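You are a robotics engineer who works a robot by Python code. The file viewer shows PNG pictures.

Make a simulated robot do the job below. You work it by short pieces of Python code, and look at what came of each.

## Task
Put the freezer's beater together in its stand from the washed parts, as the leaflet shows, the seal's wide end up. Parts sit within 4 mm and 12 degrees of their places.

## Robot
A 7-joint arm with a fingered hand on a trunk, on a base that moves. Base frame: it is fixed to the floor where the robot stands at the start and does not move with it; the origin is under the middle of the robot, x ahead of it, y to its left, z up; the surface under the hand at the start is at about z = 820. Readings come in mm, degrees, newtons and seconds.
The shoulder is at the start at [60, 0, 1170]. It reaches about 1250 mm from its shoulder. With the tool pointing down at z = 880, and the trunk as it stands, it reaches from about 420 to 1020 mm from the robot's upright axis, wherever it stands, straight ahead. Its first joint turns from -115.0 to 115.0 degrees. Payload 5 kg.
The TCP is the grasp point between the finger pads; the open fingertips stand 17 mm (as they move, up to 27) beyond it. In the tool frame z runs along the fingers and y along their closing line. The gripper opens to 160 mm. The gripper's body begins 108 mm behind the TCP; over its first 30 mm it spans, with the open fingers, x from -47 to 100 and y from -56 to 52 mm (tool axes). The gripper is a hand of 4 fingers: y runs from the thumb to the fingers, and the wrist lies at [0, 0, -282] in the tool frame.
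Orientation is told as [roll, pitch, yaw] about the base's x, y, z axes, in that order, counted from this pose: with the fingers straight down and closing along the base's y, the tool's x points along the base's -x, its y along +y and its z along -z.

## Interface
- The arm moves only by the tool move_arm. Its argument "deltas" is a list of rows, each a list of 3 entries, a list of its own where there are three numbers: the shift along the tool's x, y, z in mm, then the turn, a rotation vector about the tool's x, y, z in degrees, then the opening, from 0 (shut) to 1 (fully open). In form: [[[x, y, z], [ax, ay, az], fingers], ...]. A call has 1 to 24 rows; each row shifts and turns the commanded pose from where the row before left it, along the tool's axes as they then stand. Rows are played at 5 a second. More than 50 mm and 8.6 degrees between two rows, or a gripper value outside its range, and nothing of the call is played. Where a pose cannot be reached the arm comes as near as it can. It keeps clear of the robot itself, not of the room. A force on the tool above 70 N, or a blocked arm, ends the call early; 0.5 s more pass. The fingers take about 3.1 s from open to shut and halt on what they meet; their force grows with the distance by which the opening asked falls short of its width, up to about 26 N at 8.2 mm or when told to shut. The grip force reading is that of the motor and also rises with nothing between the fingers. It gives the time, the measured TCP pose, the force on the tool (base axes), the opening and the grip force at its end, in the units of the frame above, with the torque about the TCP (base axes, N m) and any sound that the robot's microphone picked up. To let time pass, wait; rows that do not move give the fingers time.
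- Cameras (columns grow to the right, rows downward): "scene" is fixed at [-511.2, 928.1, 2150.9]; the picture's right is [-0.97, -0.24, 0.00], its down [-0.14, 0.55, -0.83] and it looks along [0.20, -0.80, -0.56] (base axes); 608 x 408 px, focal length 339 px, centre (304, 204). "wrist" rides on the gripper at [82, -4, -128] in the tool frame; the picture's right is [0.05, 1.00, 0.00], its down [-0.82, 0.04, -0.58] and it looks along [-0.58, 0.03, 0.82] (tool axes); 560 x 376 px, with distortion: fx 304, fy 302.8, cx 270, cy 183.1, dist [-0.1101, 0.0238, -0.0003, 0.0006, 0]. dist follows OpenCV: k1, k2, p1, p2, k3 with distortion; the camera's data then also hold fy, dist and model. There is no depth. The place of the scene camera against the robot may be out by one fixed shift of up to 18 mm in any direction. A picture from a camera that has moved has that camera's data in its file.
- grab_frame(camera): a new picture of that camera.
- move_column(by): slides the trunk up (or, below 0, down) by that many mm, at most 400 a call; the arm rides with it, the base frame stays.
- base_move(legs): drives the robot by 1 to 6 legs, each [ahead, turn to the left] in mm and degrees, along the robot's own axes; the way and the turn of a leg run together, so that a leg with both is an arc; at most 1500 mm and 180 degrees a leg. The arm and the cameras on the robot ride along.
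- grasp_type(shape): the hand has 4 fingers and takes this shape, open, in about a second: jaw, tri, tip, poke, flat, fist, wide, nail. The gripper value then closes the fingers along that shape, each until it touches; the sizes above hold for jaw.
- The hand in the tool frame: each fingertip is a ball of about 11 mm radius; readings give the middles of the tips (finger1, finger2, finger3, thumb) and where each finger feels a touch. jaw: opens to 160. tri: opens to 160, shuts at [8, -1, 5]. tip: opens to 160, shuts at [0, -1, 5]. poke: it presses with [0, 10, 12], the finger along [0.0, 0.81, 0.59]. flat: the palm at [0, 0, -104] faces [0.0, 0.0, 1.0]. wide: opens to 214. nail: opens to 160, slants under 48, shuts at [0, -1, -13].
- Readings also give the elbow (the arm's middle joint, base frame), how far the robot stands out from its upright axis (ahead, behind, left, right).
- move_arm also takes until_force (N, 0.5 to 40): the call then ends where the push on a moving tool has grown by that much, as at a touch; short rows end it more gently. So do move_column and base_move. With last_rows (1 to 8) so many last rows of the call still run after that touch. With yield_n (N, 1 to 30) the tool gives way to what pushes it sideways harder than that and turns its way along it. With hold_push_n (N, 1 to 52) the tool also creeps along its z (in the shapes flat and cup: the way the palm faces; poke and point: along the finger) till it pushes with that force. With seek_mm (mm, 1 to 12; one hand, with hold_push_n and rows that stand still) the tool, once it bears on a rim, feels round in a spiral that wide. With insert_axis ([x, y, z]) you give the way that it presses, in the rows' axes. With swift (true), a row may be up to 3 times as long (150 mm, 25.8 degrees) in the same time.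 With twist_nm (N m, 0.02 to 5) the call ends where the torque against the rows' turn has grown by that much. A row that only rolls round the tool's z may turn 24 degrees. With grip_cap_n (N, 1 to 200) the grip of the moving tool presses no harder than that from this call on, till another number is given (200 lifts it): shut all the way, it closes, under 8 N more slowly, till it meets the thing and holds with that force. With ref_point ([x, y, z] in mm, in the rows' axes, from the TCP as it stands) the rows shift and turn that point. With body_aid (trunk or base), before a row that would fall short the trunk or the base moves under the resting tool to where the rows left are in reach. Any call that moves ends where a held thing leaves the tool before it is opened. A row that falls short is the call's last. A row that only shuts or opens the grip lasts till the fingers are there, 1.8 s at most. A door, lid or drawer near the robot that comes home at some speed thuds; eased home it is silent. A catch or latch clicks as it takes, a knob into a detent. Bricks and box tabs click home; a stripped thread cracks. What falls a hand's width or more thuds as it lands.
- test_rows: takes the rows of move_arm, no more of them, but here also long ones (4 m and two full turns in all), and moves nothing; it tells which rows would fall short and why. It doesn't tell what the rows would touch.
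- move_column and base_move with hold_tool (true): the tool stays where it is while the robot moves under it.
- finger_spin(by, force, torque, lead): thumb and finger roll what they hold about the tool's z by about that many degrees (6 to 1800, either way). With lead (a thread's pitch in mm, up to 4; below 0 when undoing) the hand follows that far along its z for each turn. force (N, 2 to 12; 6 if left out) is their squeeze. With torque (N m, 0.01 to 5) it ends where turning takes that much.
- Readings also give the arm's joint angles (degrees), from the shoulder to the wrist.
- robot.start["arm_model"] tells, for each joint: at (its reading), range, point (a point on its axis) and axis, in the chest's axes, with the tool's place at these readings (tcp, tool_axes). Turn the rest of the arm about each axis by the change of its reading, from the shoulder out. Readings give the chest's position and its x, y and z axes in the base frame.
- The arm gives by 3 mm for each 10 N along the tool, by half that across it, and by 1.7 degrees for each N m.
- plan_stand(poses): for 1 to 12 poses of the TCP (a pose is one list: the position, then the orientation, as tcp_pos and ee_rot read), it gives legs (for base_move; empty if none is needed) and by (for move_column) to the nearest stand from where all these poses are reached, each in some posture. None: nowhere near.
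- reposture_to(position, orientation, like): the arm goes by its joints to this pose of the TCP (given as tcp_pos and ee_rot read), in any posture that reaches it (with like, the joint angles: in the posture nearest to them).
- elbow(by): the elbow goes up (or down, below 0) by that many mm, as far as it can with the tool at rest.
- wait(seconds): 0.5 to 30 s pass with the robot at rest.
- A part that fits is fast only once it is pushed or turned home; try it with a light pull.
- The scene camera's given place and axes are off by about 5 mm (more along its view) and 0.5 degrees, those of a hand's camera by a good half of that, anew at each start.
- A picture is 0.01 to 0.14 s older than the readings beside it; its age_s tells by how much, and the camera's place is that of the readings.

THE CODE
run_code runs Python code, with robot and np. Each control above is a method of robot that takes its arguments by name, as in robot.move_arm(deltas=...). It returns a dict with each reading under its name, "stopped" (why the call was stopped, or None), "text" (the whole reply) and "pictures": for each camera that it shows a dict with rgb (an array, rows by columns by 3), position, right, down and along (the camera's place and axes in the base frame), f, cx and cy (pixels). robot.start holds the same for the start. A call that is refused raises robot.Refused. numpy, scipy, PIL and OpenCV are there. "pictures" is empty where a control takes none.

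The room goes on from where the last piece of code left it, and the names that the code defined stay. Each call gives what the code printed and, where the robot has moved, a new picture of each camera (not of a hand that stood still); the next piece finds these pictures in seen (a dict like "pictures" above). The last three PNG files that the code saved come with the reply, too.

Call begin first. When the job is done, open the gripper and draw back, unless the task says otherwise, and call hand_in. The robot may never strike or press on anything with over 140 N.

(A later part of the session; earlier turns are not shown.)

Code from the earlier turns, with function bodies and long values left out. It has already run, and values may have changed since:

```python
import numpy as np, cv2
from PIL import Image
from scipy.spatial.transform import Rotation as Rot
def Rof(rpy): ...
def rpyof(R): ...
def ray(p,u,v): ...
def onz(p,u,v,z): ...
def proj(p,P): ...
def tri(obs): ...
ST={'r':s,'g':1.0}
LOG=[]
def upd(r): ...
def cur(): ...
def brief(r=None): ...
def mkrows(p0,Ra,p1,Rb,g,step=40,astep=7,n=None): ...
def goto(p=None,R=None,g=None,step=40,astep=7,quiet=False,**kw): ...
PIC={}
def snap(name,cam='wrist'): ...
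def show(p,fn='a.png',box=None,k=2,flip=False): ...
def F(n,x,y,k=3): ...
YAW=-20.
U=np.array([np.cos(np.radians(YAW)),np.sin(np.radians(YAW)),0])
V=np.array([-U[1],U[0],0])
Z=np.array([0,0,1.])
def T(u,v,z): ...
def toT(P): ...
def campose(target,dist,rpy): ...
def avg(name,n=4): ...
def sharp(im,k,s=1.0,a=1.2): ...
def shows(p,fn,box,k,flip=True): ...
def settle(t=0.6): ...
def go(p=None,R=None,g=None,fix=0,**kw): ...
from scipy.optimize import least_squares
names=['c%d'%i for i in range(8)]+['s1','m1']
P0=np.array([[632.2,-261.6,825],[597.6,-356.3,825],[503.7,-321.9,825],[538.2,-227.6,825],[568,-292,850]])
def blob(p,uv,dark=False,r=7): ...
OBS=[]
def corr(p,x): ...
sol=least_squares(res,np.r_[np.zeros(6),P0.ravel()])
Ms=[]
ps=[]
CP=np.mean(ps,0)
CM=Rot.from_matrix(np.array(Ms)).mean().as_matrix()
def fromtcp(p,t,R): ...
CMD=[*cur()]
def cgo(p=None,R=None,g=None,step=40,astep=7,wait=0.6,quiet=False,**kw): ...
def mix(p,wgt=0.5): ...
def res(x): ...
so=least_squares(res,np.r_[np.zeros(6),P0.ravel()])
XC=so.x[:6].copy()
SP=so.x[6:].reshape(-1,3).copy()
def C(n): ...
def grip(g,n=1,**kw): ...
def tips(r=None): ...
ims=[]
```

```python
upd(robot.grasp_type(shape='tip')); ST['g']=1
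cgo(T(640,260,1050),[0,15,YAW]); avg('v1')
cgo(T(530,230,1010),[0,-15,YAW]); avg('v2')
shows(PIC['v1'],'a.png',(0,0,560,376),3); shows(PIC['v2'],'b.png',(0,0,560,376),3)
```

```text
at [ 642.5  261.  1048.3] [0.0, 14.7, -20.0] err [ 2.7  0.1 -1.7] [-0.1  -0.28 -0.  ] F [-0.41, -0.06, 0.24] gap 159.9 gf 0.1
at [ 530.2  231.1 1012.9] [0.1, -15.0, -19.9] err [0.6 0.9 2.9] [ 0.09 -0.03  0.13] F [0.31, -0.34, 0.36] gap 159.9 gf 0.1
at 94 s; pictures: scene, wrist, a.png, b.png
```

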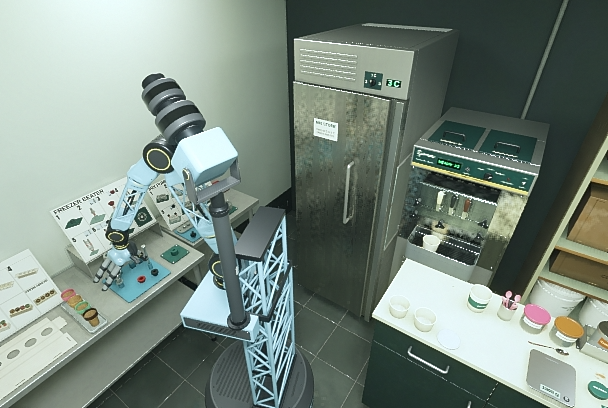

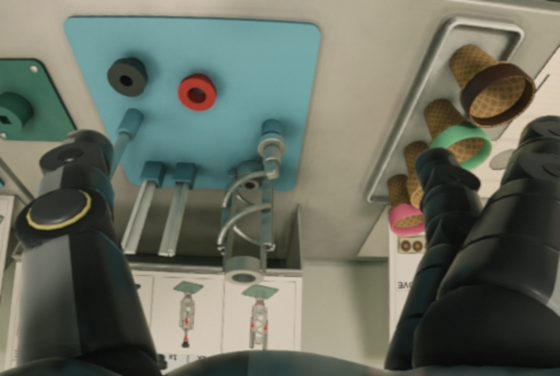

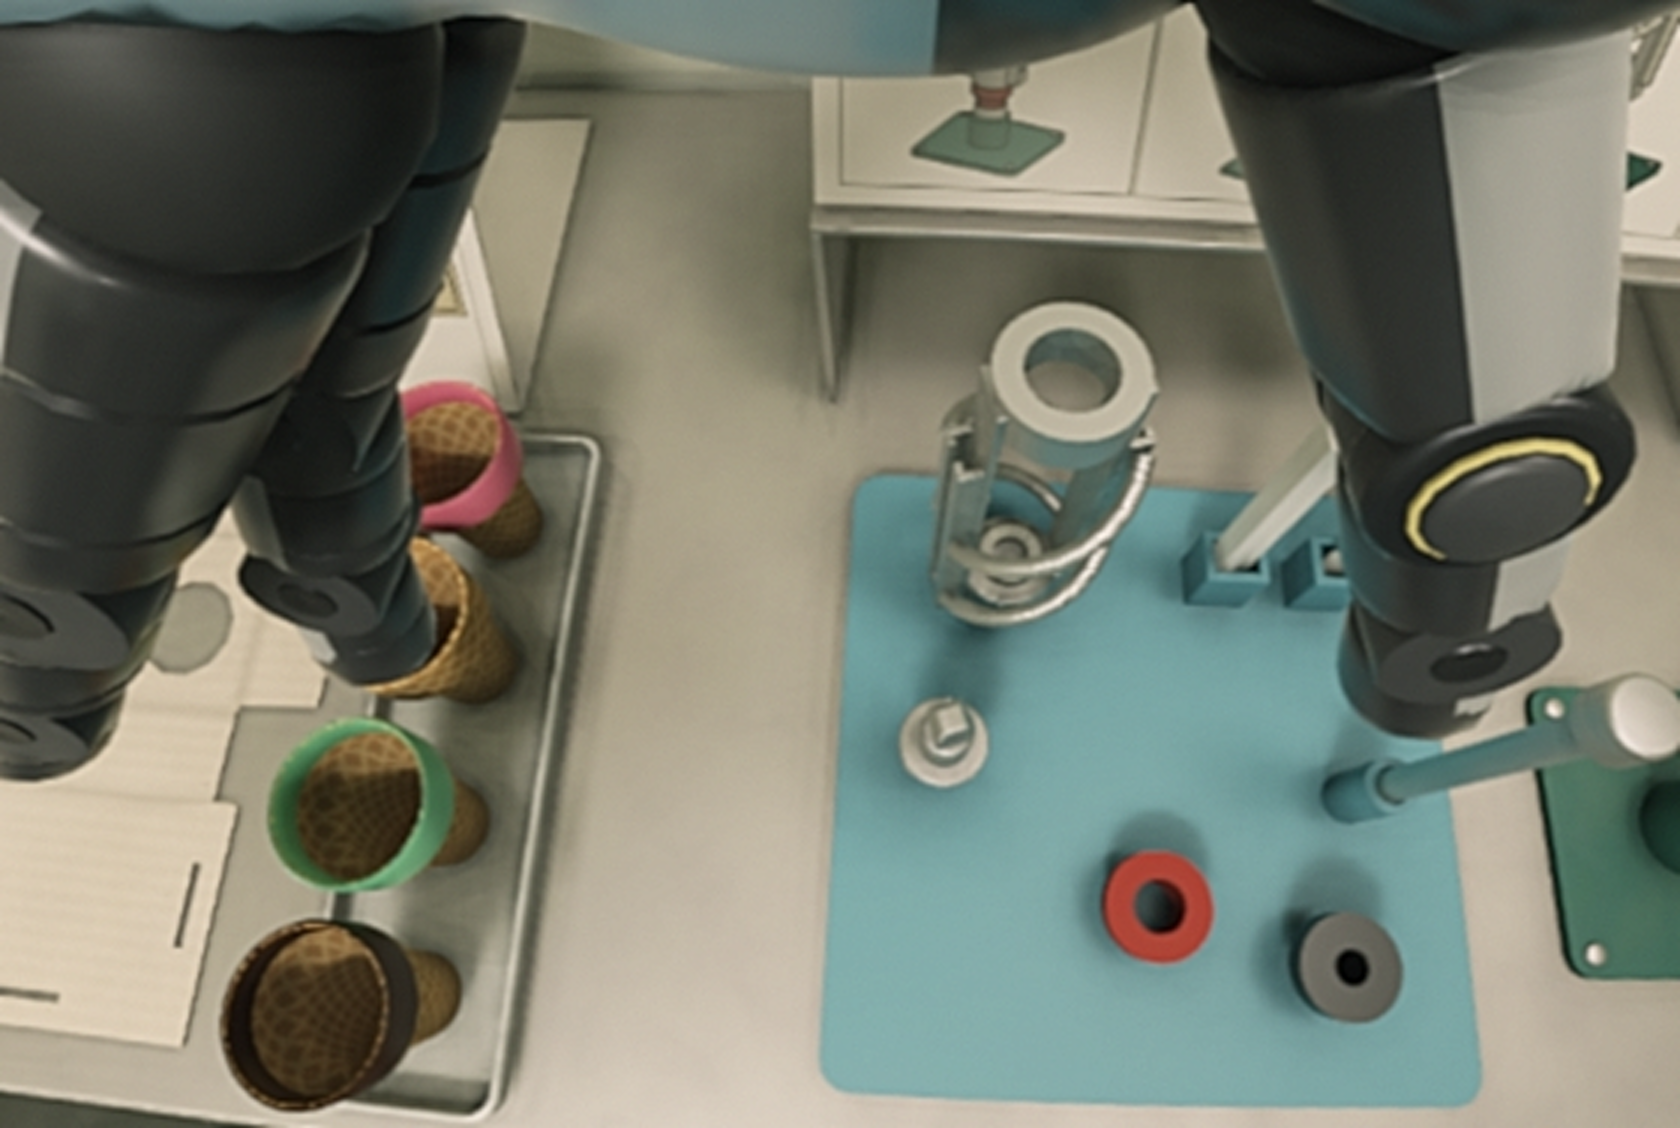

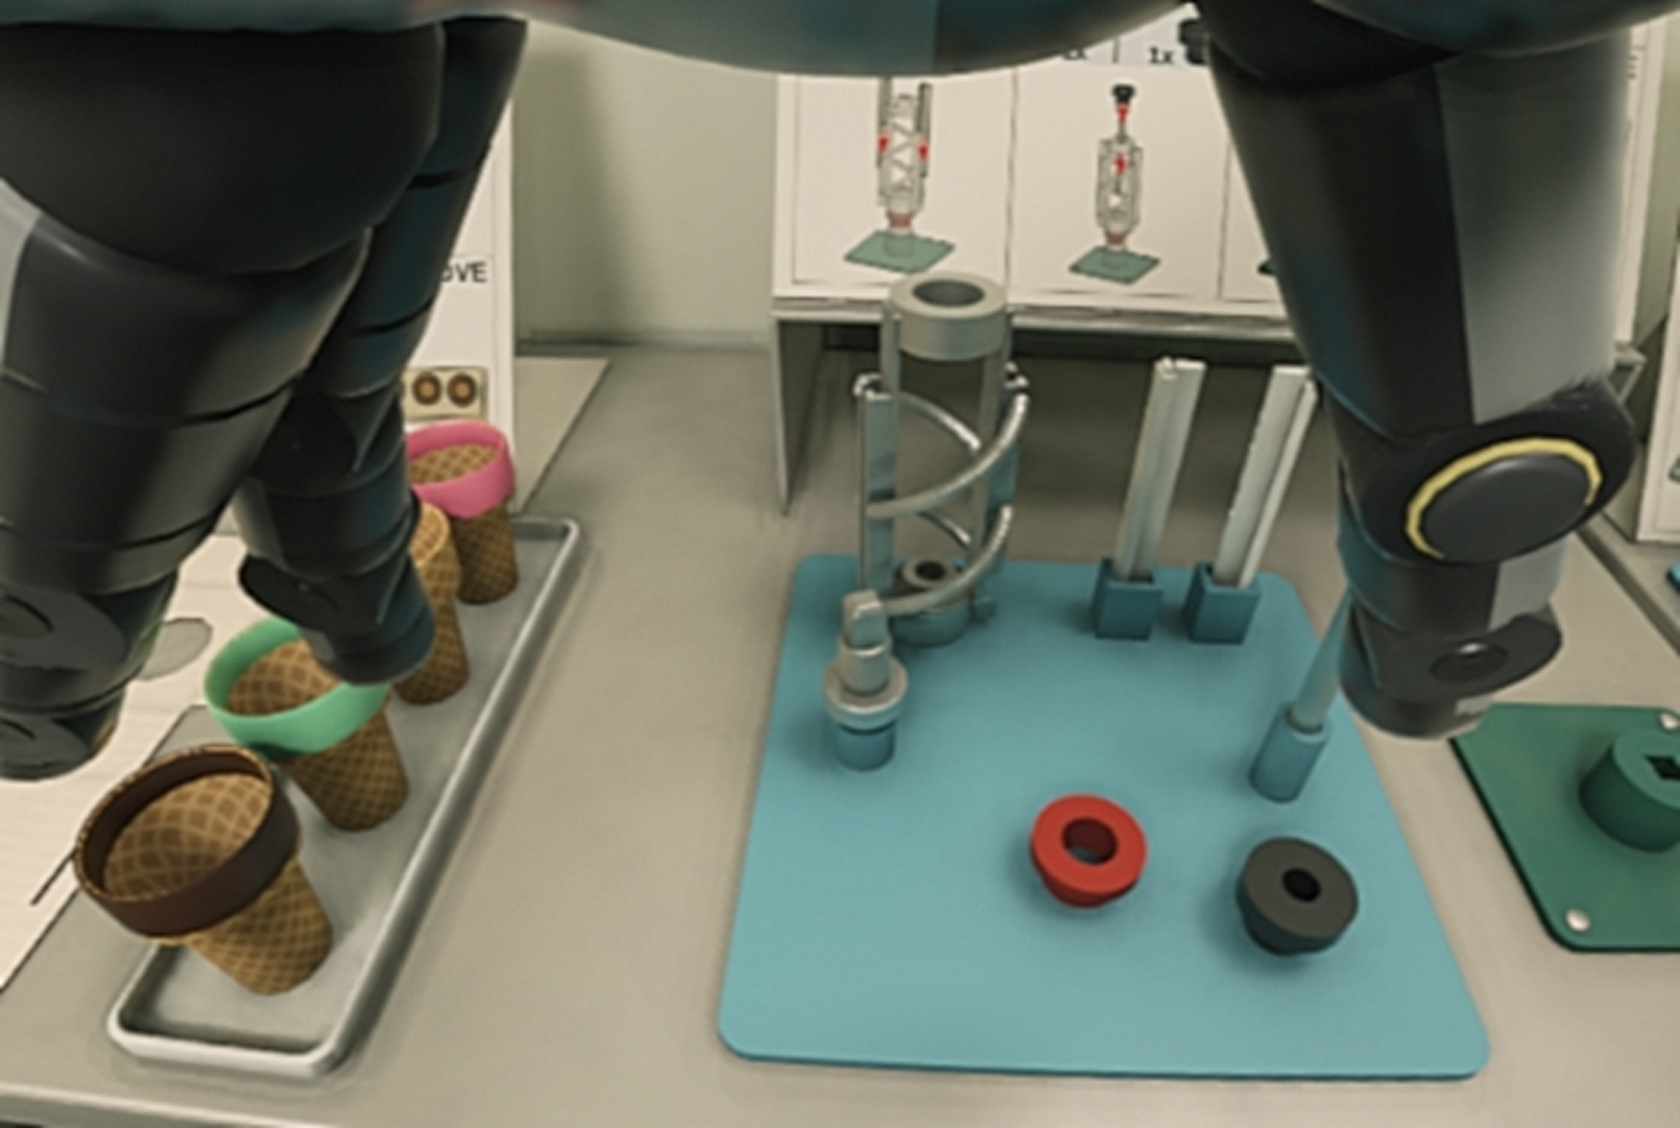

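```python
def F(n,x,y,k=3,box=(0,0,560,376)): return (C(n),box[2]-x/k-0.5,box[3]-y/k-0.5)
def TR(nm,*obs):
    X,e=tri(obs); print(nm,toT(X).round(1),e); return X
TR('frame top',F('v1',1073,370),F('v2',947,293),F('m1',587,402))
TR('red',F('v1',1158,906),F('v2',1089,841),F('m1',733,826))
TR('black',F('v1',1353,967),F('v2',1301,886),F('m1',874,873))
TR('tang',F('v1',950,717),F('v2',863,602))
TR('collar',F('v1',944,742),F('v2',865,682))
TR('rod',F('v1',1645,717),F('m1',932,603))
TR('green cone',F('v1',350,803),F('v2',295,675))
TR('brown cone',F('v1',308,1013),F('v2',178,828))
TR('blade1',F('v2',1180,366),F('m1',815,438))
TR('blade2',F('v2',1295,373),F('m1',917,442))
TR('frame hub',F('v1',1012,543),F('v2',930,571),F('m1',653,565))
TR('mat corner',F('v1',822,1070),F('v2',720,1030))
```

```text
frame top [734.  214.9 989.6] [[0.2, -1.5], [-1.1, -1.2], [1.1, 1.9]]
red [604.5 157.6 847.3] [[-0.6, -0.9], [-0.3, -1.8], [0.5, 2.0]]
black [584.6  90.7 855.4] [[-0.2, -1.4], [-0.2, -1.3], [0.1, 2.0]]
tang [659.1 240.2 907.8] [[0.5, -0.1], [-0.5, 0.0]]
collar [658.4 239.3 868.3] [[0.2, -0.0], [-0.2, 0.0]]
rod [648.6  73.2 984.9] [[0.3, -0.6], [-0.2, 0.5]]
green cone [620.7 437.2 894.3] [[-0.4, 0.1], [0.4, 0.1]]
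brown cone [554.2 436.2 897.1] [[0.7, -0.2], [-0.8, -0.1]]
blade1 [738.6 124.3 963.5] [[-1.1, -1.0], [1.0, 0.9]]
blade2 [737.   80.7 964.7] [[-0.7, -0.6], [0.6, 0.6]]
frame hub [738.3 214.5 857.7] [[0.7, -2.4], [-0.4, -0.6], [-0.2, 2.3]]
mat corner [541.5 277.6 826.6] [[0.4, -0.1], [-0.4, 0.0]]
at 94 s; pictures: none, as the robot has not moved
```

```python
cgo(T(600,239,935),[0,0,YAW]); avg('sh1')
cgo(T(600,239,1030))
cgo(T(670,239,1025),[0,20,YAW]); avg('sh2')
cgo(T(658,250,1025),[0,10,YAW-90]); avg('sh3')
def crop(n,P,r=45,k=8,flip=True):
    u,v=proj(C(n),P)[0]; u=int(np.clip(round(u),r,560-r));v=int(np.clip(round(v),r,376-r))
    box=(u-r,v-r,u+r,v+r); im=sharp(PIC[n]['rgb'][box[1]:box[3],box[0]:box[2]],k)
    return (im[::-1,::-1] if flip else im).copy(),box
L=[crop(n,T(658.5,239.5,875),50,6) for n in('sh1','sh2','sh3')]
Image.fromarray(np.hstack([a for a,b in L])).save('a.png');print([b for a,b in L])
```

```text
at [598.5 239.5 936.3] [0.1, 0.0, -20.0] err [-1.3  1.   1.3] [ 0.09 -0.03 -0.  ] F [-0.23, 0.22, -0.03] gap 159.9 gf 0.0
at [ 598.9  238.8 1031.5] [0.0, 0.0, -20.0] err [-1.1  0.2  1.5] [0. 0. 0.] F [0.34, 0.14, -0.03] gap 159.9 gf 0.0
at [ 669.6  239.4 1026.7] [0.1, 20.0, -19.7] err [-0.2  0.5  1.7] [ 0.09 -0.03  0.27] F [0.15, -0.14, 0.23] gap 159.9 gf 0.1
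at [ 658.7  250.2 1026.8] [-0.4, 10.0, -109.9] err [ 0.7 -0.1  1.8] [0.13 0.37 0.17] F [0.01, -0.1, -0.07] gap 159.9 gf 0.0
[(214, 139, 314, 239), (216, 72, 316, 172), (218, 66, 318, 166)]
at 103 s; pictures: scene, wrist, a.png
```

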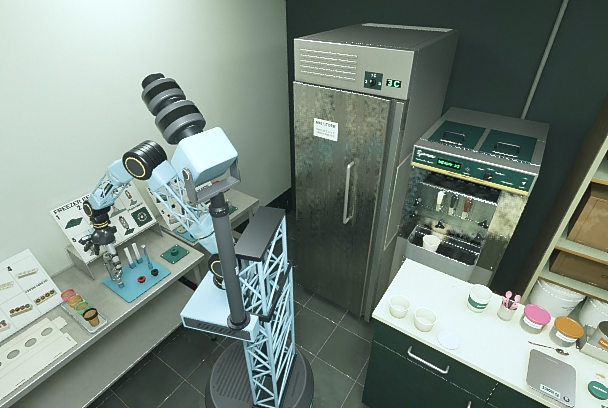

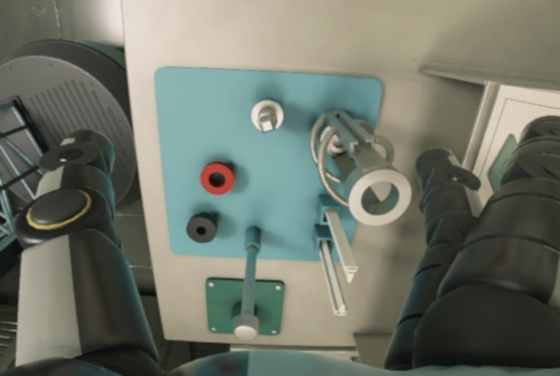

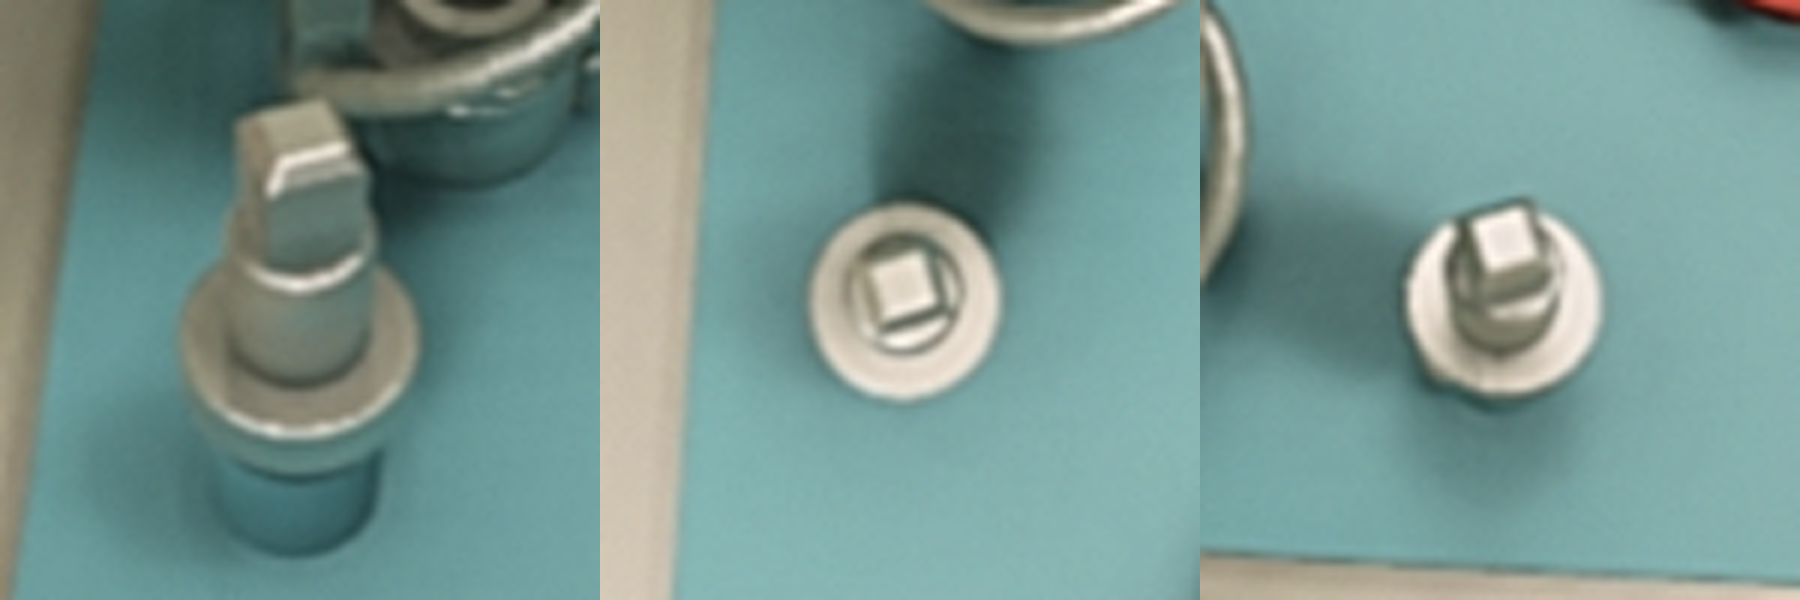

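```python
def ortho(n,cu,cv_,z,half=20,k=12,grid=5,cam=None,sh=True):
    N=int(2*half*k); jj,ii=np.meshgrid(np.arange(N),np.arange(N))
    uu=cu+half-(ii+.5)/k; vv=cv_+half-(jj+.5)/k
    P=uu.reshape(-1,1)*U+vv.reshape(-1,1)*V+z*Z
    q=proj(cam or C(n),P).astype(np.float32).reshape(N,N,2)
    src=sharp(PIC[n]['rgb'],1) if sh else PIC[n]['rgb']
    im=cv2.remap(src,q[...,0],q[...,1],cv2.INTER_CUBIC)
    if grid:
        for a in np.arange(-half,half+.1,grid):
            for b in np.arange(-half,half+.1,grid):
                cv2.circle(im,(int((half+a)*k),int((half+b)*k)),3 if a==0 and b==0 else 1,(255,0,255),-1)
    cv2.putText(im,'%s z%.1f'%(n,z),(4,16),0,0.55,(255,255,0),1)
    return im
def sv(rows,fn='a.png'):
    Image.fromarray(np.vstack([np.hstack(r) for r in rows])).save(fn)
sv([[ortho(n,658.5,239.5,z) for n in('sh1','sh2','sh3')] for z in(908,868)]+[[ortho(n,636.4,-75.4,856.3) for n in('s1','c0','c4')]])
```

```text
at 103 s; pictures: a.png
```

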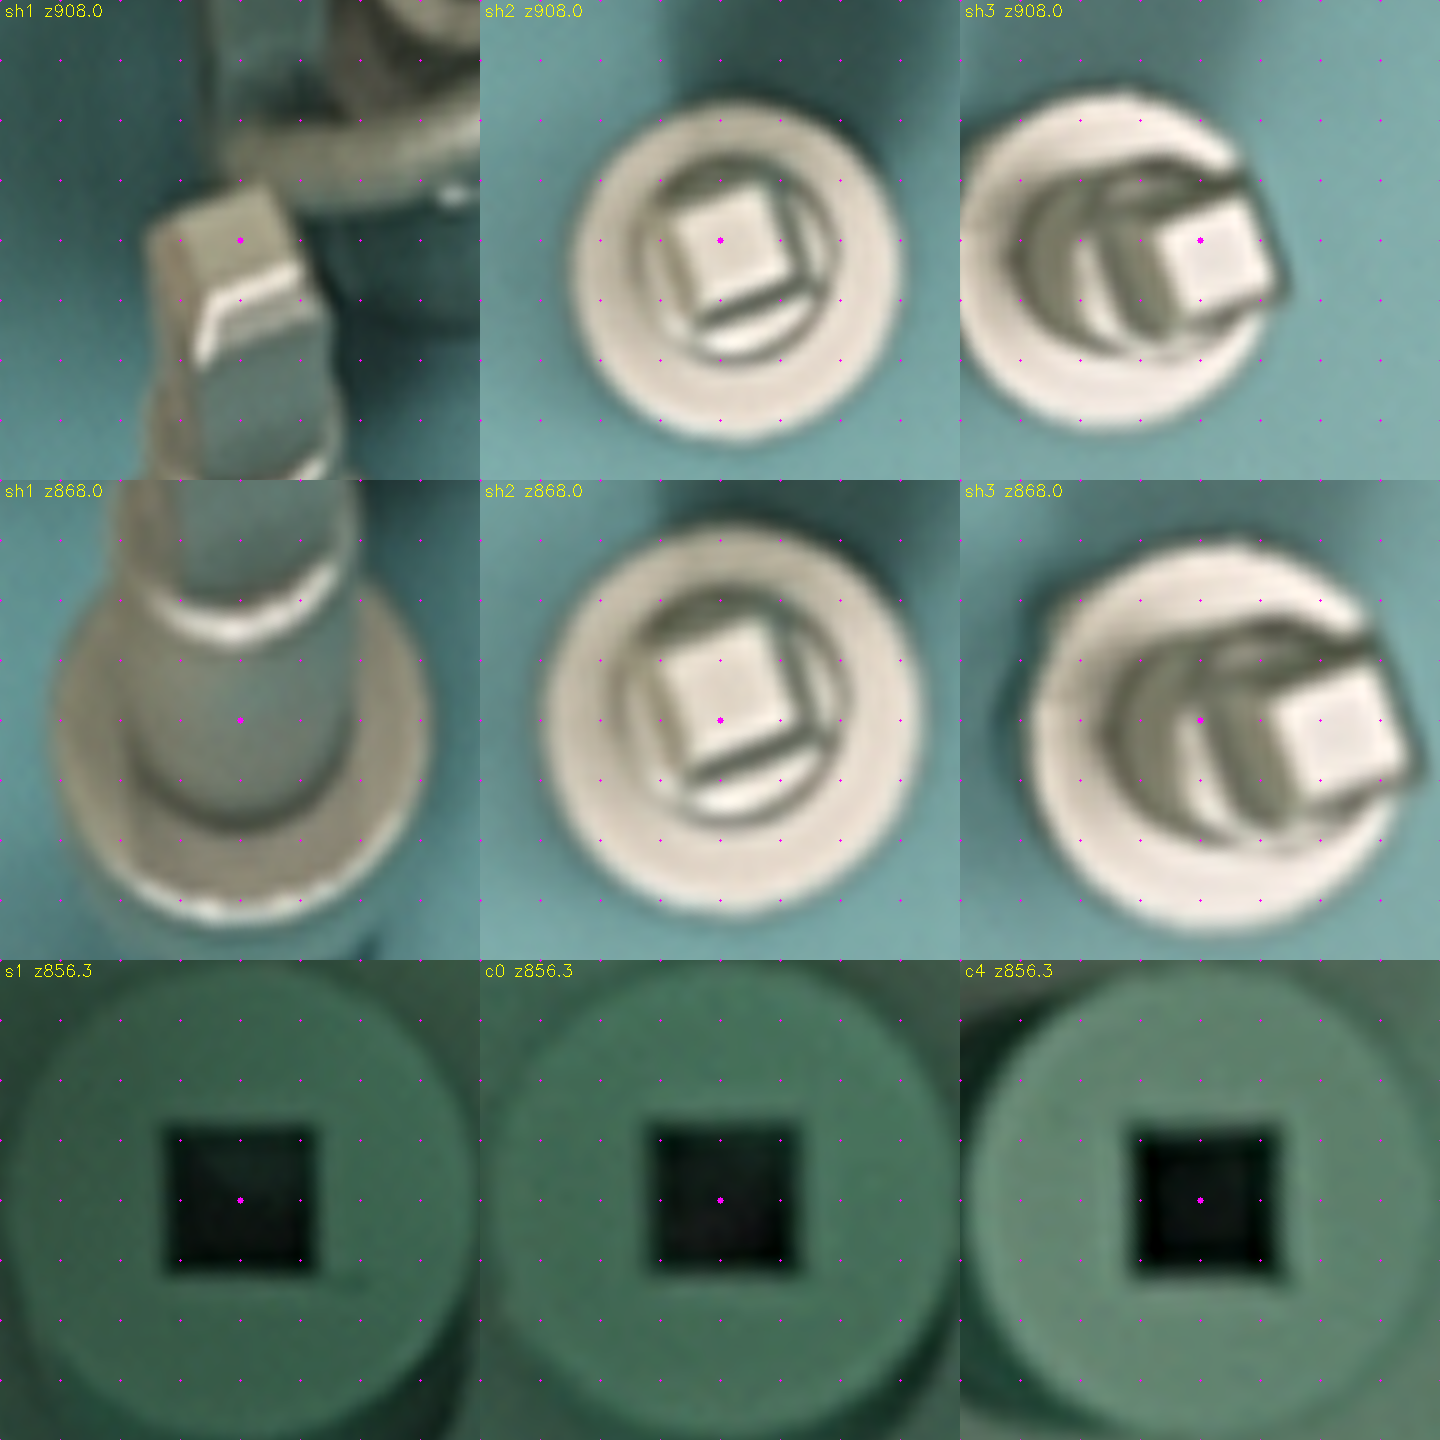

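```python
PC=np.array([0,-1,5.])
def pinchpose(P,rpy):
    R=Rof(rpy); return np.array(P)-R@PC,R
def draw(n,polys,box=None,k=6,flip=True,cam=None):
    p=cam or C(n); box=box or (0,0,560,376)
    im=sharp(PIC[n]['rgb'][box[1]:box[3],box[0]:box[2]],k)
    for P,col in polys:
        q=(proj(p,P)-[box[0],box[1]]+.5)*k-.5
        cv2.polylines(im,[np.round(q*16).astype(np.int32)],False,col,1,cv2.LINE_AA,4)
    return (im[::-1,::-1] if flip else im).copy()
def circ(c,r,Rm=None):
    a=np.linspace(0,2*np.pi,49); P=np.c_[r*np.cos(a),r*np.sin(a),0*a]
    return np.array(c)+(P if Rm is None else P@Rm.T)
def Rz(a): return Rot.from_euler('z',a,degrees=True).as_matrix()
def rect(c,a,b,Rm): return np.array(c)+np.array([[a,b,0],[-a,b,0],[-a,-b,0],[a,-b,0],[a,b,0]])/2@Rm.T
def shaft(top,Rm):
    z=Rm[:,2];y=(255,255,0)
    return [(rect(top,8,8,Rm),y),(rect(top-3*z,12,12,Rm),y),(circ(top-19*z,9,Rm),y),(circ(top-39*z,16,Rm),y),(circ(top-49*z,16,Rm),y)]
SH=T(658.2,238.8,907)
rp=[3.5,0,YAW+19.5]
cgo(T(650,239,1030),rp,g=0.22)
pp,R=pinchpose(SH+[0,0,25],rp)
cgo(pp+[0,0,90],R); cgo(pp,R,until_force=6,step=10)
avg('g1');tips()
Image.fromarray(draw('g1',shaft(SH,Rz(YAW+19.5)),(180,50,360,210),7)).save('a.png')
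```

```text
at [ 650.3  237.4 1031.4] [3.4, -0.1, -0.3] err [-0.2 -1.6  1.4] [-0.1 -0.1  0.2] F [-0.03, 0.12, -0.11] gap 34.6 gf 0.1
at [ 658.1  238.2 1029.1] [3.4, -0.1, -0.3] err [-0.3 -1.3  2. ] [-0.1 -0.1  0.2] F [0.23, 0.37, -0.34] gap 34.6 gf 0.1
at [657.3 238.3 939.2] [3.4, -0.1, -0.3] err [-1.  -0.9  2.1] [-0.1 -0.1  0.2] F [0.0, 0.05, 0.34] gap 34.6 gf 0.1
gap 34.6 gf 0.1 [[30.0, 125.1, -14.9], [-0.4, 27.8, 5.8], [-30.7, 125.1, -14.8], [-0.4, -29.9, 3.8]] []
at 113 s; pictures: scene, wrist, a.png
```

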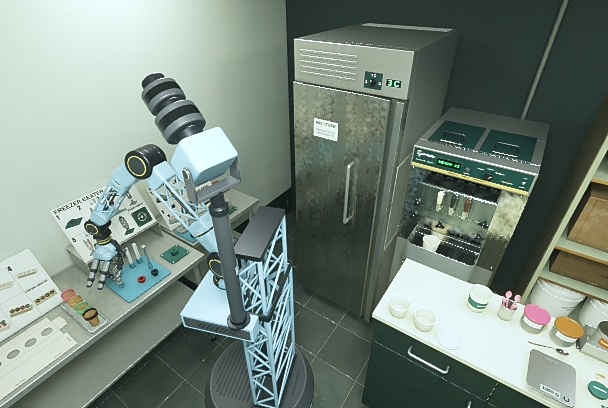

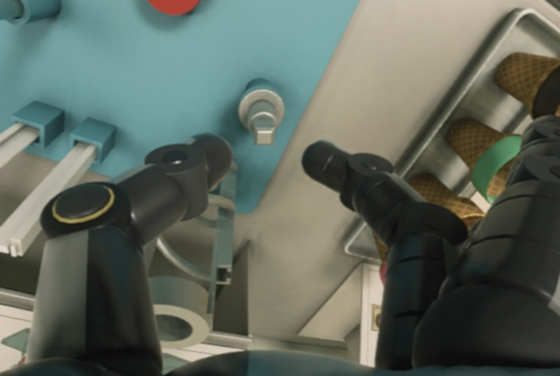

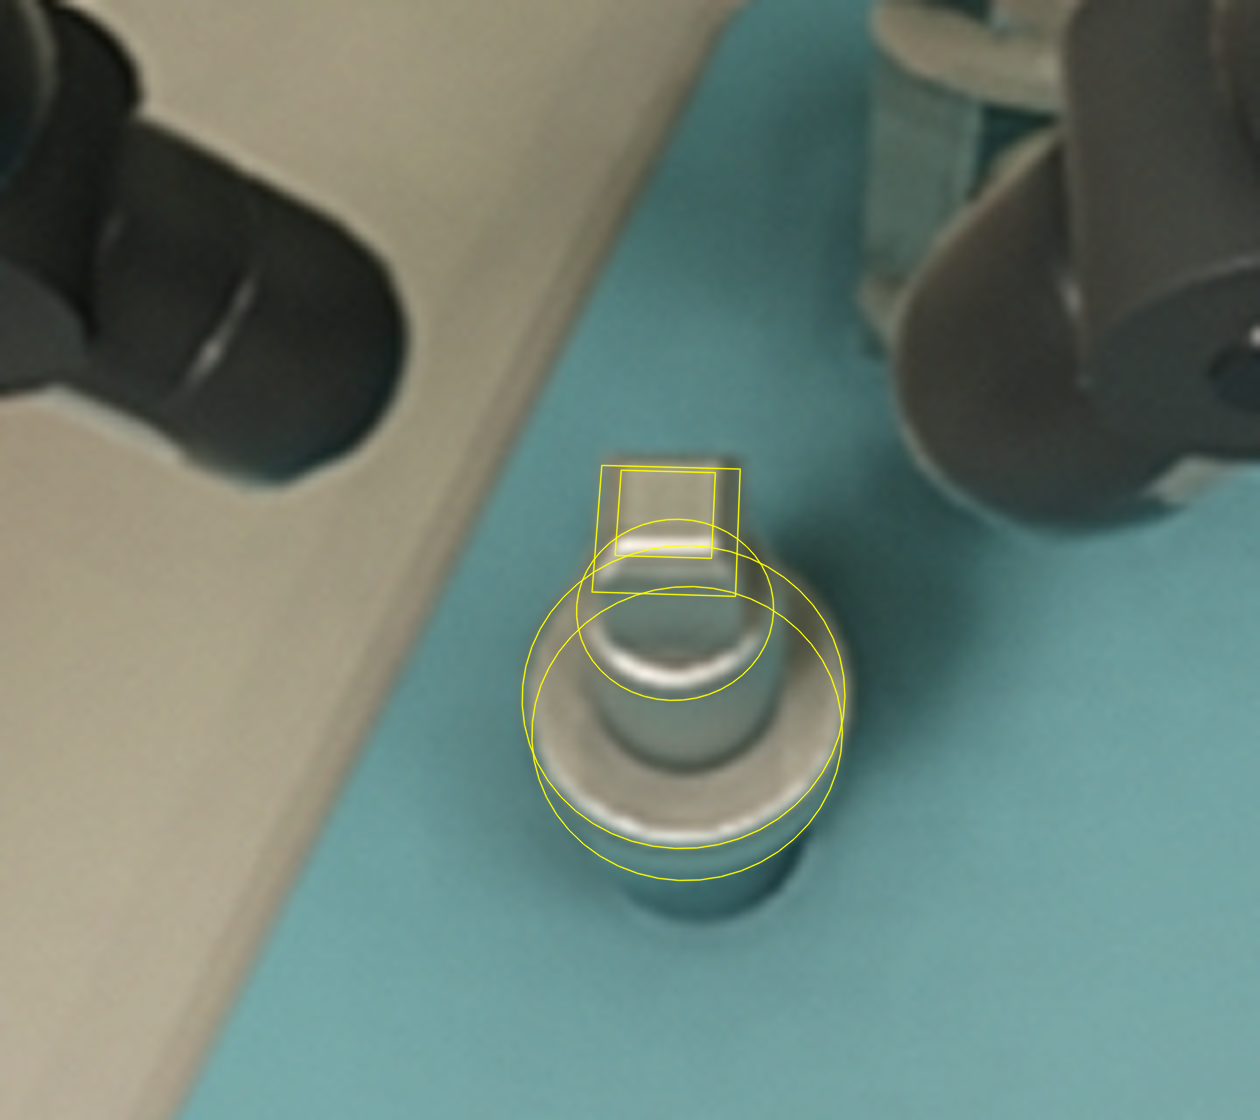

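```python
def camT(n=None):
    # calibrated camera in the tool frame
    p=dict(PIC['g1']);p['position']=CP.copy();p['right'],p['down'],p['along']=CM.T
    return corr(p,XC)
def ball(cam,c,r):
    d=np.array(c)-cam['position'];L=np.linalg.norm(d);d/=L;a=np.cross(d,[1,0,0]);a/=np.linalg.norm(a)
    return circ(np.array(c)-d*r*r/L,r*np.sqrt(1-r*r/L/L),np.c_[a,np.cross(d,a),d])
ct=camT(); ft=ST['r']['fingertips']
im=draw('g1',[(ball(ct,[0,27.8,6.1],11),(255,255,0)),(ball(ct,[0,-29.9,3.9],12),(255,255,0))],(160,100,380,210),7,cam=ct)
Image.fromarray(im).save('a.png')
sv([[ortho('g1',658.2,238.8,z,20,14) for z in(907,868)]],'b.png')
def recal(n=5):
    e=np.mean([l[0] for l in LOG[-n:]],0);er=np.mean([l[1] for l in LOG[-n:]],0)
    CMD[0]=CMD[0]+e;CMD[1]=Rot.from_rotvec(np.radians(er)).as_matrix()@CMD[1];LOG.clear();print('recal',e.round(2),er.round(2))
recal(8)
```

```text
recal [-0.35 -0.14  1.85] [ 0.01 -0.    0.15]
at 113 s; pictures: a.png, b.png
```

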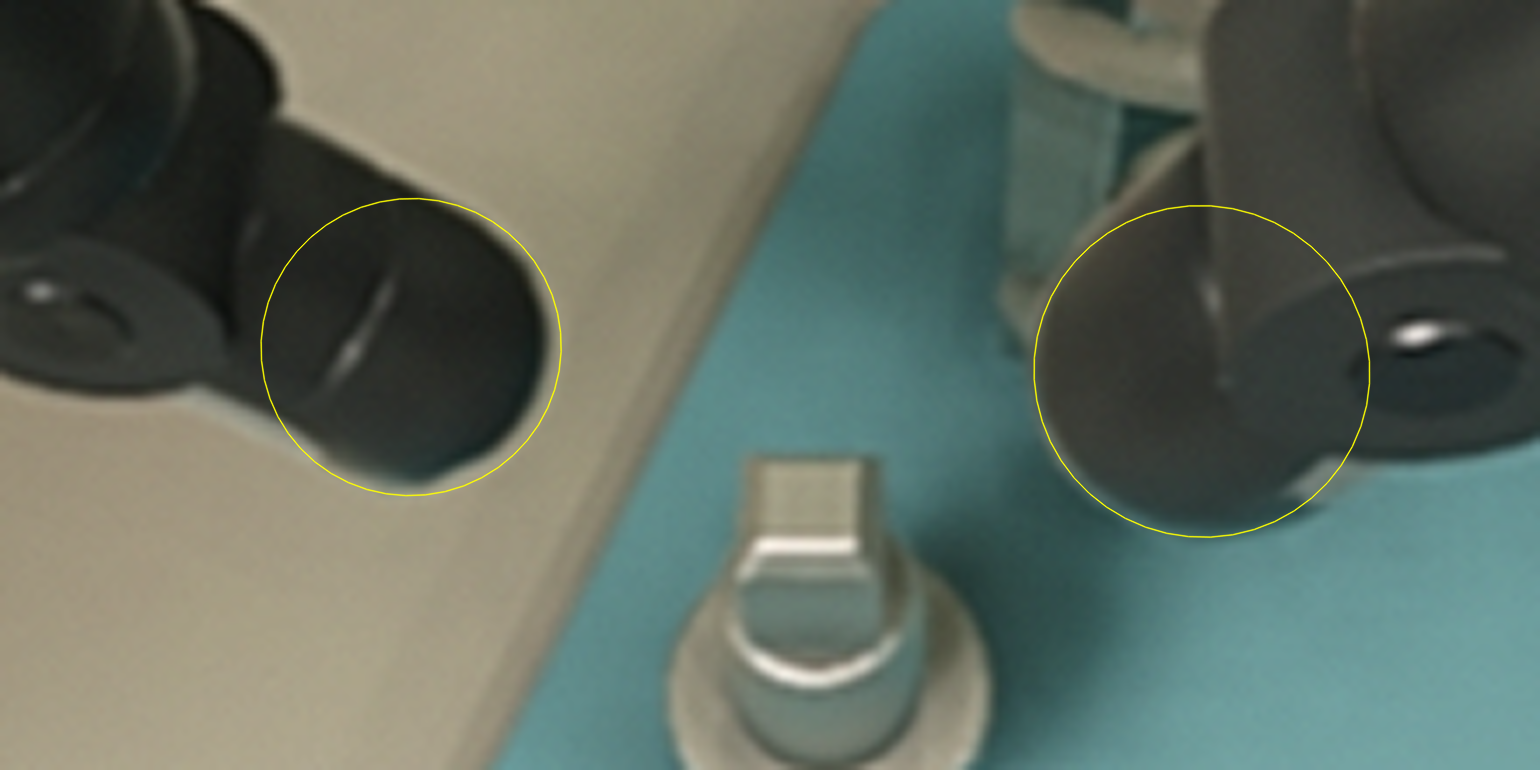

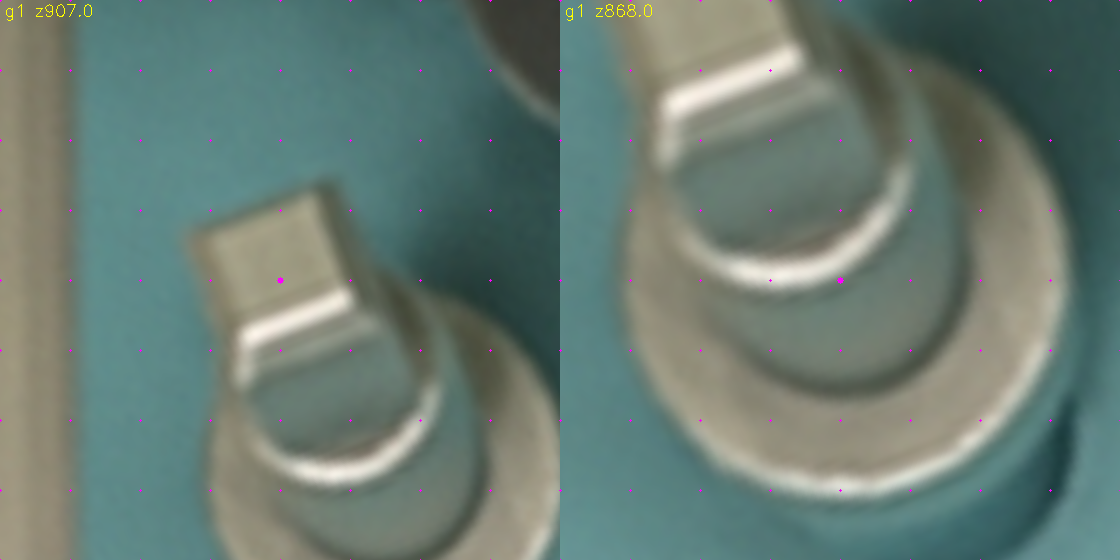

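```python
PC=np.array([0,0,5.])
SH=T(658.3,238.6,908); rp=[3.5,0,YAW+21]
pp,R=pinchpose(SH+[0,0,-9.5],rp)
cgo(pp,R,until_force=6,step=10)
grip(0.12,2); tips()
r=grip(0.0,4,grip_cap_n=20); settle(); print(ST['r']['text'])
avg('g2')
Image.fromarray(draw('g2',shaft(SH,Rz(YAW+21)),(180,50,360,210),7)).save('a.png')
```

```text
at [657.1 239.5 903.6] [3.4, 0.1, 0.6] err [-0.8  1.5  0.1] [-0.1  0.1 -0.4] F [0.28, -0.28, 0.04] gap 34.6 gf 0.0
gap 19.3 gf 0.0 [[30.0, 125.1, -14.9], [-0.3, 19.7, 6.3], [-30.7, 125.1, -14.8], [0.6, -21.8, 4.1]] []
t: 119.7
tcp_pos: [698.8, -0.0, 900.8]
ee_rot: [3.4, 0.1, 0.6]
contact_force: [0.1, -0.6, -0.4]
mean force: [0.09, 0.23, -0.46]
ft_torque: [-0.01, 0.0, -0.04]
finger_gap: 8.7
grip_force: 20.3
shape: tip
fingertips: [[29.9, 95.6, 3.8], [-0.1, 12.9, 5.7], [-30.1, 95.0, 4.9], [0.0, -16.0, 4.0]]
touch: [-, [-0.1, 5.6, 5.8], -, [-0.1, -6.9, 4.9]]
joint angles: [12.1, 38.7, 13.7, 107.3, -8.9, 35.3, -84.7]
elbow: [401.3, -61.3, 1534.9]
trunk travel left (down, up): [-525.0, 465.0]
robot x, y, heading: [-0.1, -1.8, 0.1]
stands out: [758.0, 310.0, 350.0, 350.0]
chest position: [-0.1, 1.2, 1171.1]
chest axes: [[1.0, 0.0, -0.0002], [0.0, 1.0, 0.0], [0.0002, 0.0, 1.0]]
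at 120 s; pictures: scene, wrist, a.png
```

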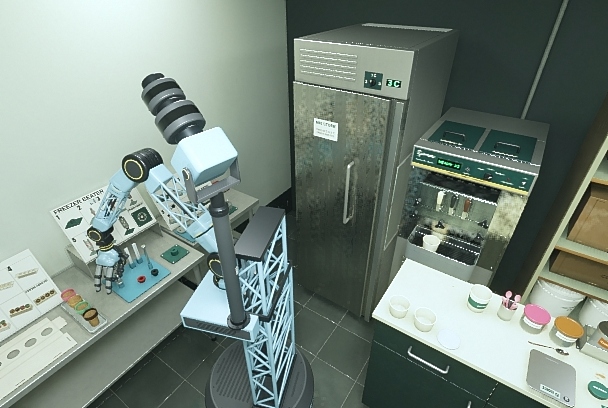

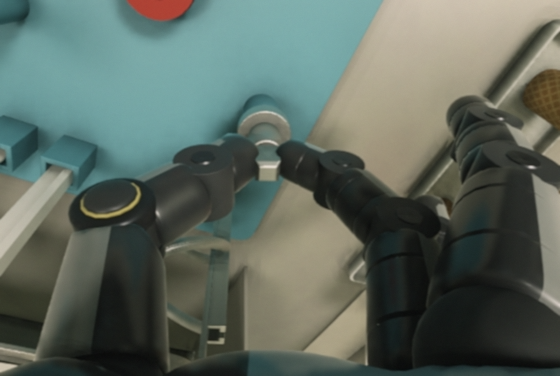

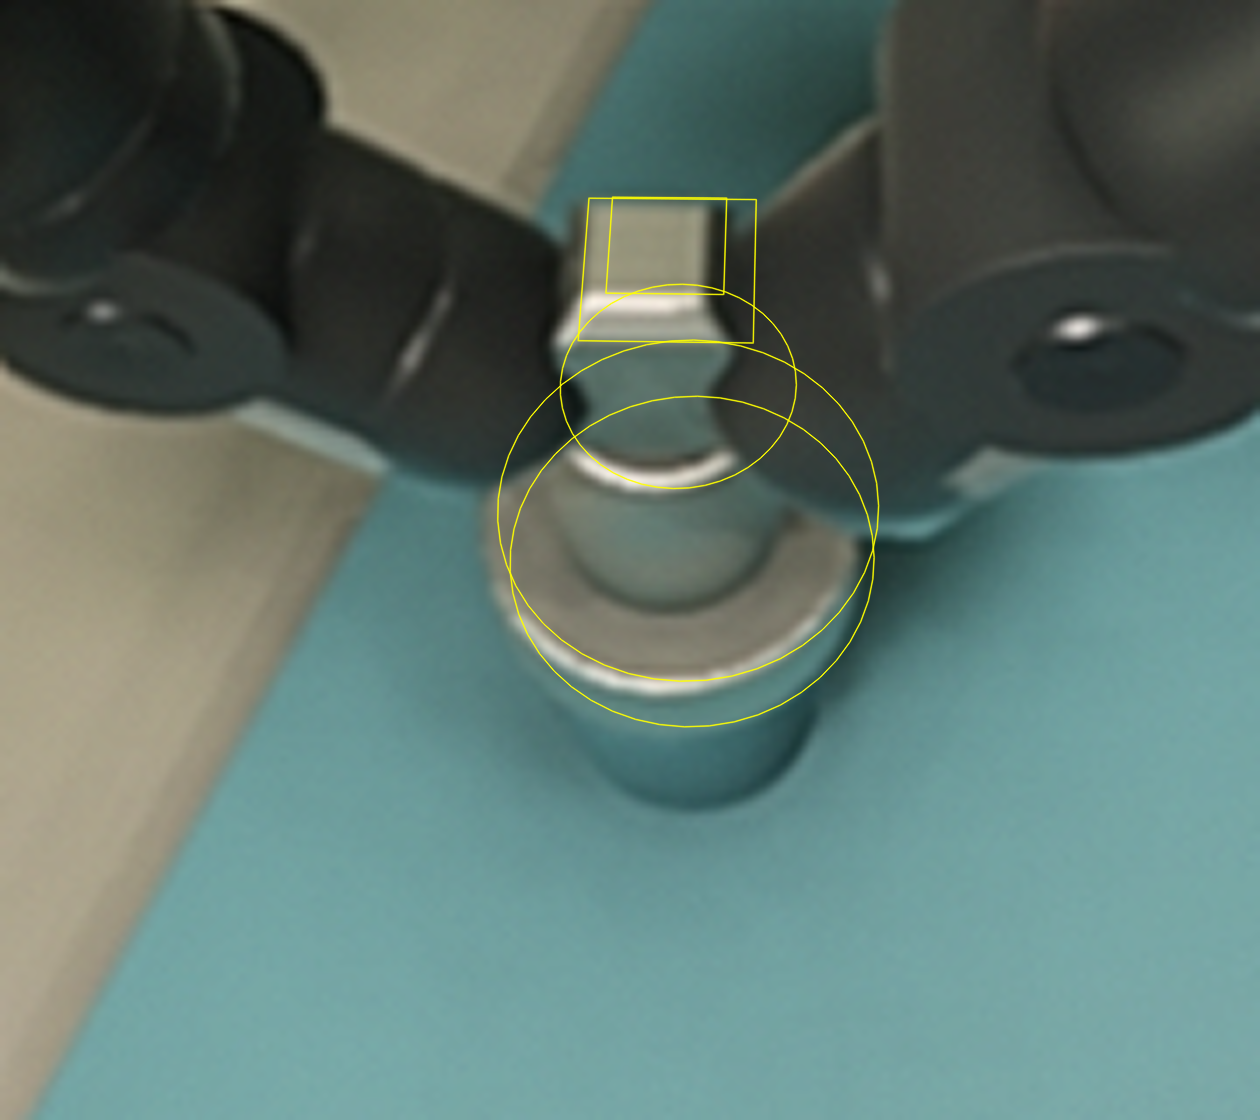

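```python
GR1=[CMD[0].copy(),CMD[1].copy()]
cgo(CMD[0]+[0,0,45],step=5); avg('g3'); print(ST['r']['touch'] if 'touch' in ST['r'] else '')
cgo(CMD[0]+[0,0,85],step=15); avg('g4')
sv([[sharp(PIC[n]['rgb'][70:200,215:315],5)[::-1,::-1] for n in('g2','g3','g4')]])
```

```text
at [657.3 238.  949.9] [3.4, 0.1, 0.6] err [-1.1  0.   1.4] [-0.1  0.1 -0.4] F [-0.09, -0.01, -1.57] gap 8.6 gf 20.4
[None, [-0.1, 5.7, 5.7], None, [-0.5, -7.1, 5.2]]
at [ 658.7  238.3 1034.1] [3.4, 0.1, 0.6] err [ 0.3 -0.2  0.6] [-0.1  0.1 -0.4] F [-0.06, 0.08, -1.58] gap 8.6 gf 19.7
at 125 s; pictures: scene, wrist, a.png
```

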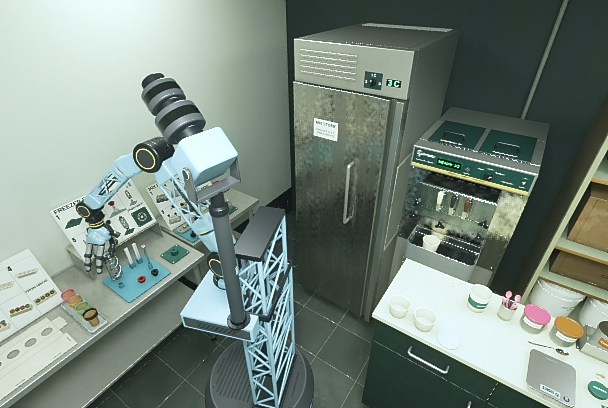

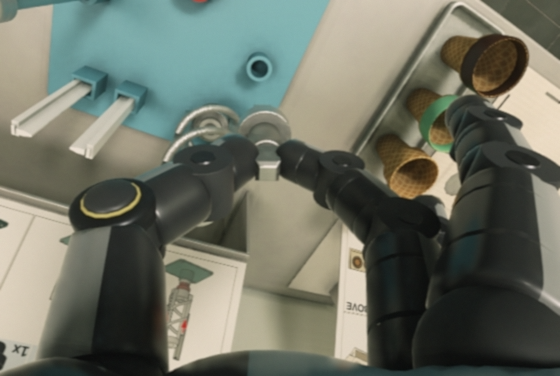

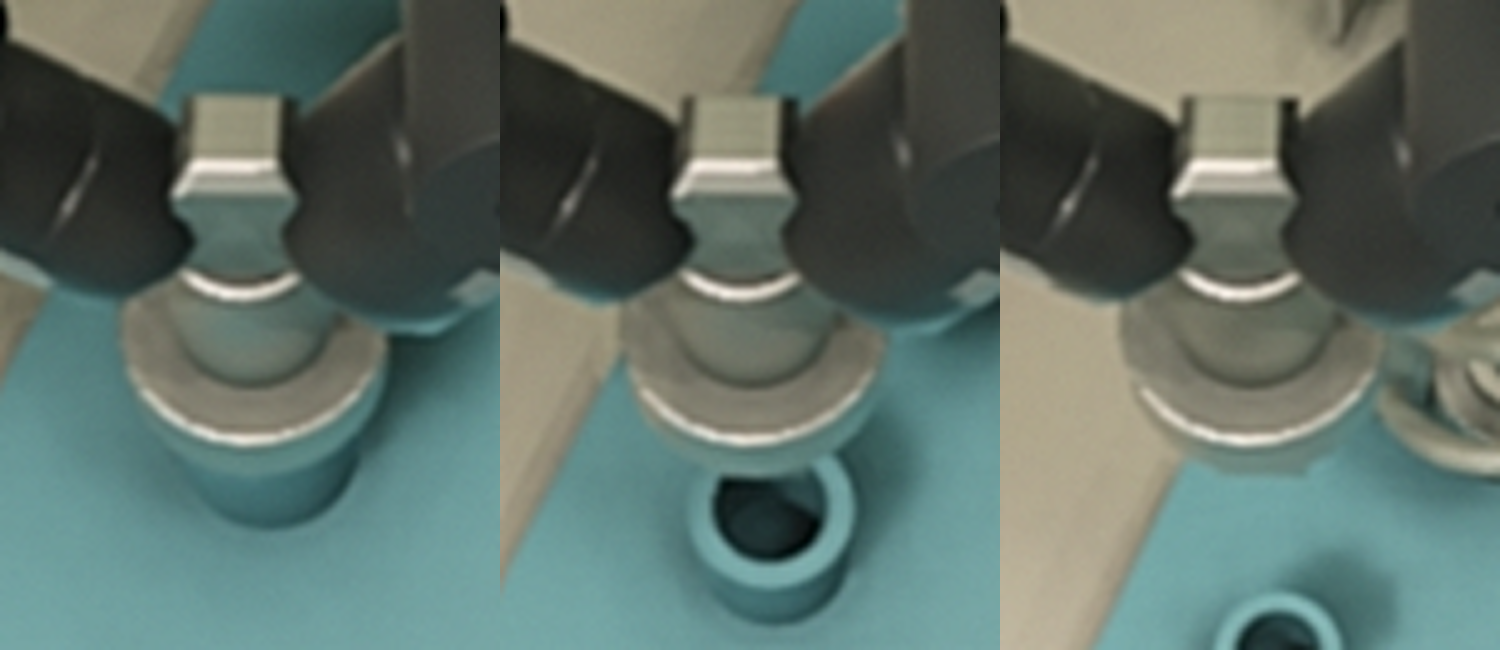

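```python
tg,Rg=GR1
topT=Rg.T@(SH-tg); RT=Rg.T@Rz(YAW+21)
print(topT)
def shaft(top,Rm):
    z=Rm[:,2];y=(255,255,0)
    return [(rect(top,8,8,Rm),y),(rect(top-3*z,12,12,Rm),y),(circ(top-19*z,9,Rm),y),(circ(top-39.5*z,16,Rm),y),(circ(top-49.5*z,16,Rm),y),(rect(top-73*z,12,12,Rm),(0,255,255))]
Image.fromarray(draw('g4',shaft(topT,RT),(215,80,315,195),10,cam=ct)).save('a.png')
cgo(CMD[0]+[0,0,60])
SU,SV_=636.4,-75.4
rp=[3.5,0,YAW-90]
cgo(T(SU,SV_,1094),rp,astep=6)
pp,R=pinchpose(T(SU,SV_,856.3+70+35),rp)
cgo(pp,R,step=20); avg('i1')
sv([[ortho('i1',SU,SV_,856.3,25,14)]],'b.png')
```

```text
[-3.40703396e-14  5.79961126e-01 -4.48228059e+00]
at [ 657.7  238.8 1095.6] [3.4, 0.1, 0.7] err [-0.5  0.7  2.1] [-0.1  0.1 -0.3] F [-0.27, -0.44, -1.41] gap 8.6 gf 20.1
at [ 637.1  -76.7 1093.9] [3.7, 0.2, -109.7] err [ 0.2 -1.5 -0.1] [ 0.12 -0.26  0.3 ] F [-0.18, 0.08, -1.96] gap 8.7 gf 19.7
at [636.6 -74.  965.9] [3.6, 0.0, -109.8] err [ 1.   1.1 -0.4] [-0.03 -0.09  0.2 ] F [-0.28, 0.12, -1.66] gap 8.8 gf 20.4
at 133 s; pictures: scene, wrist, a.png, b.png
```

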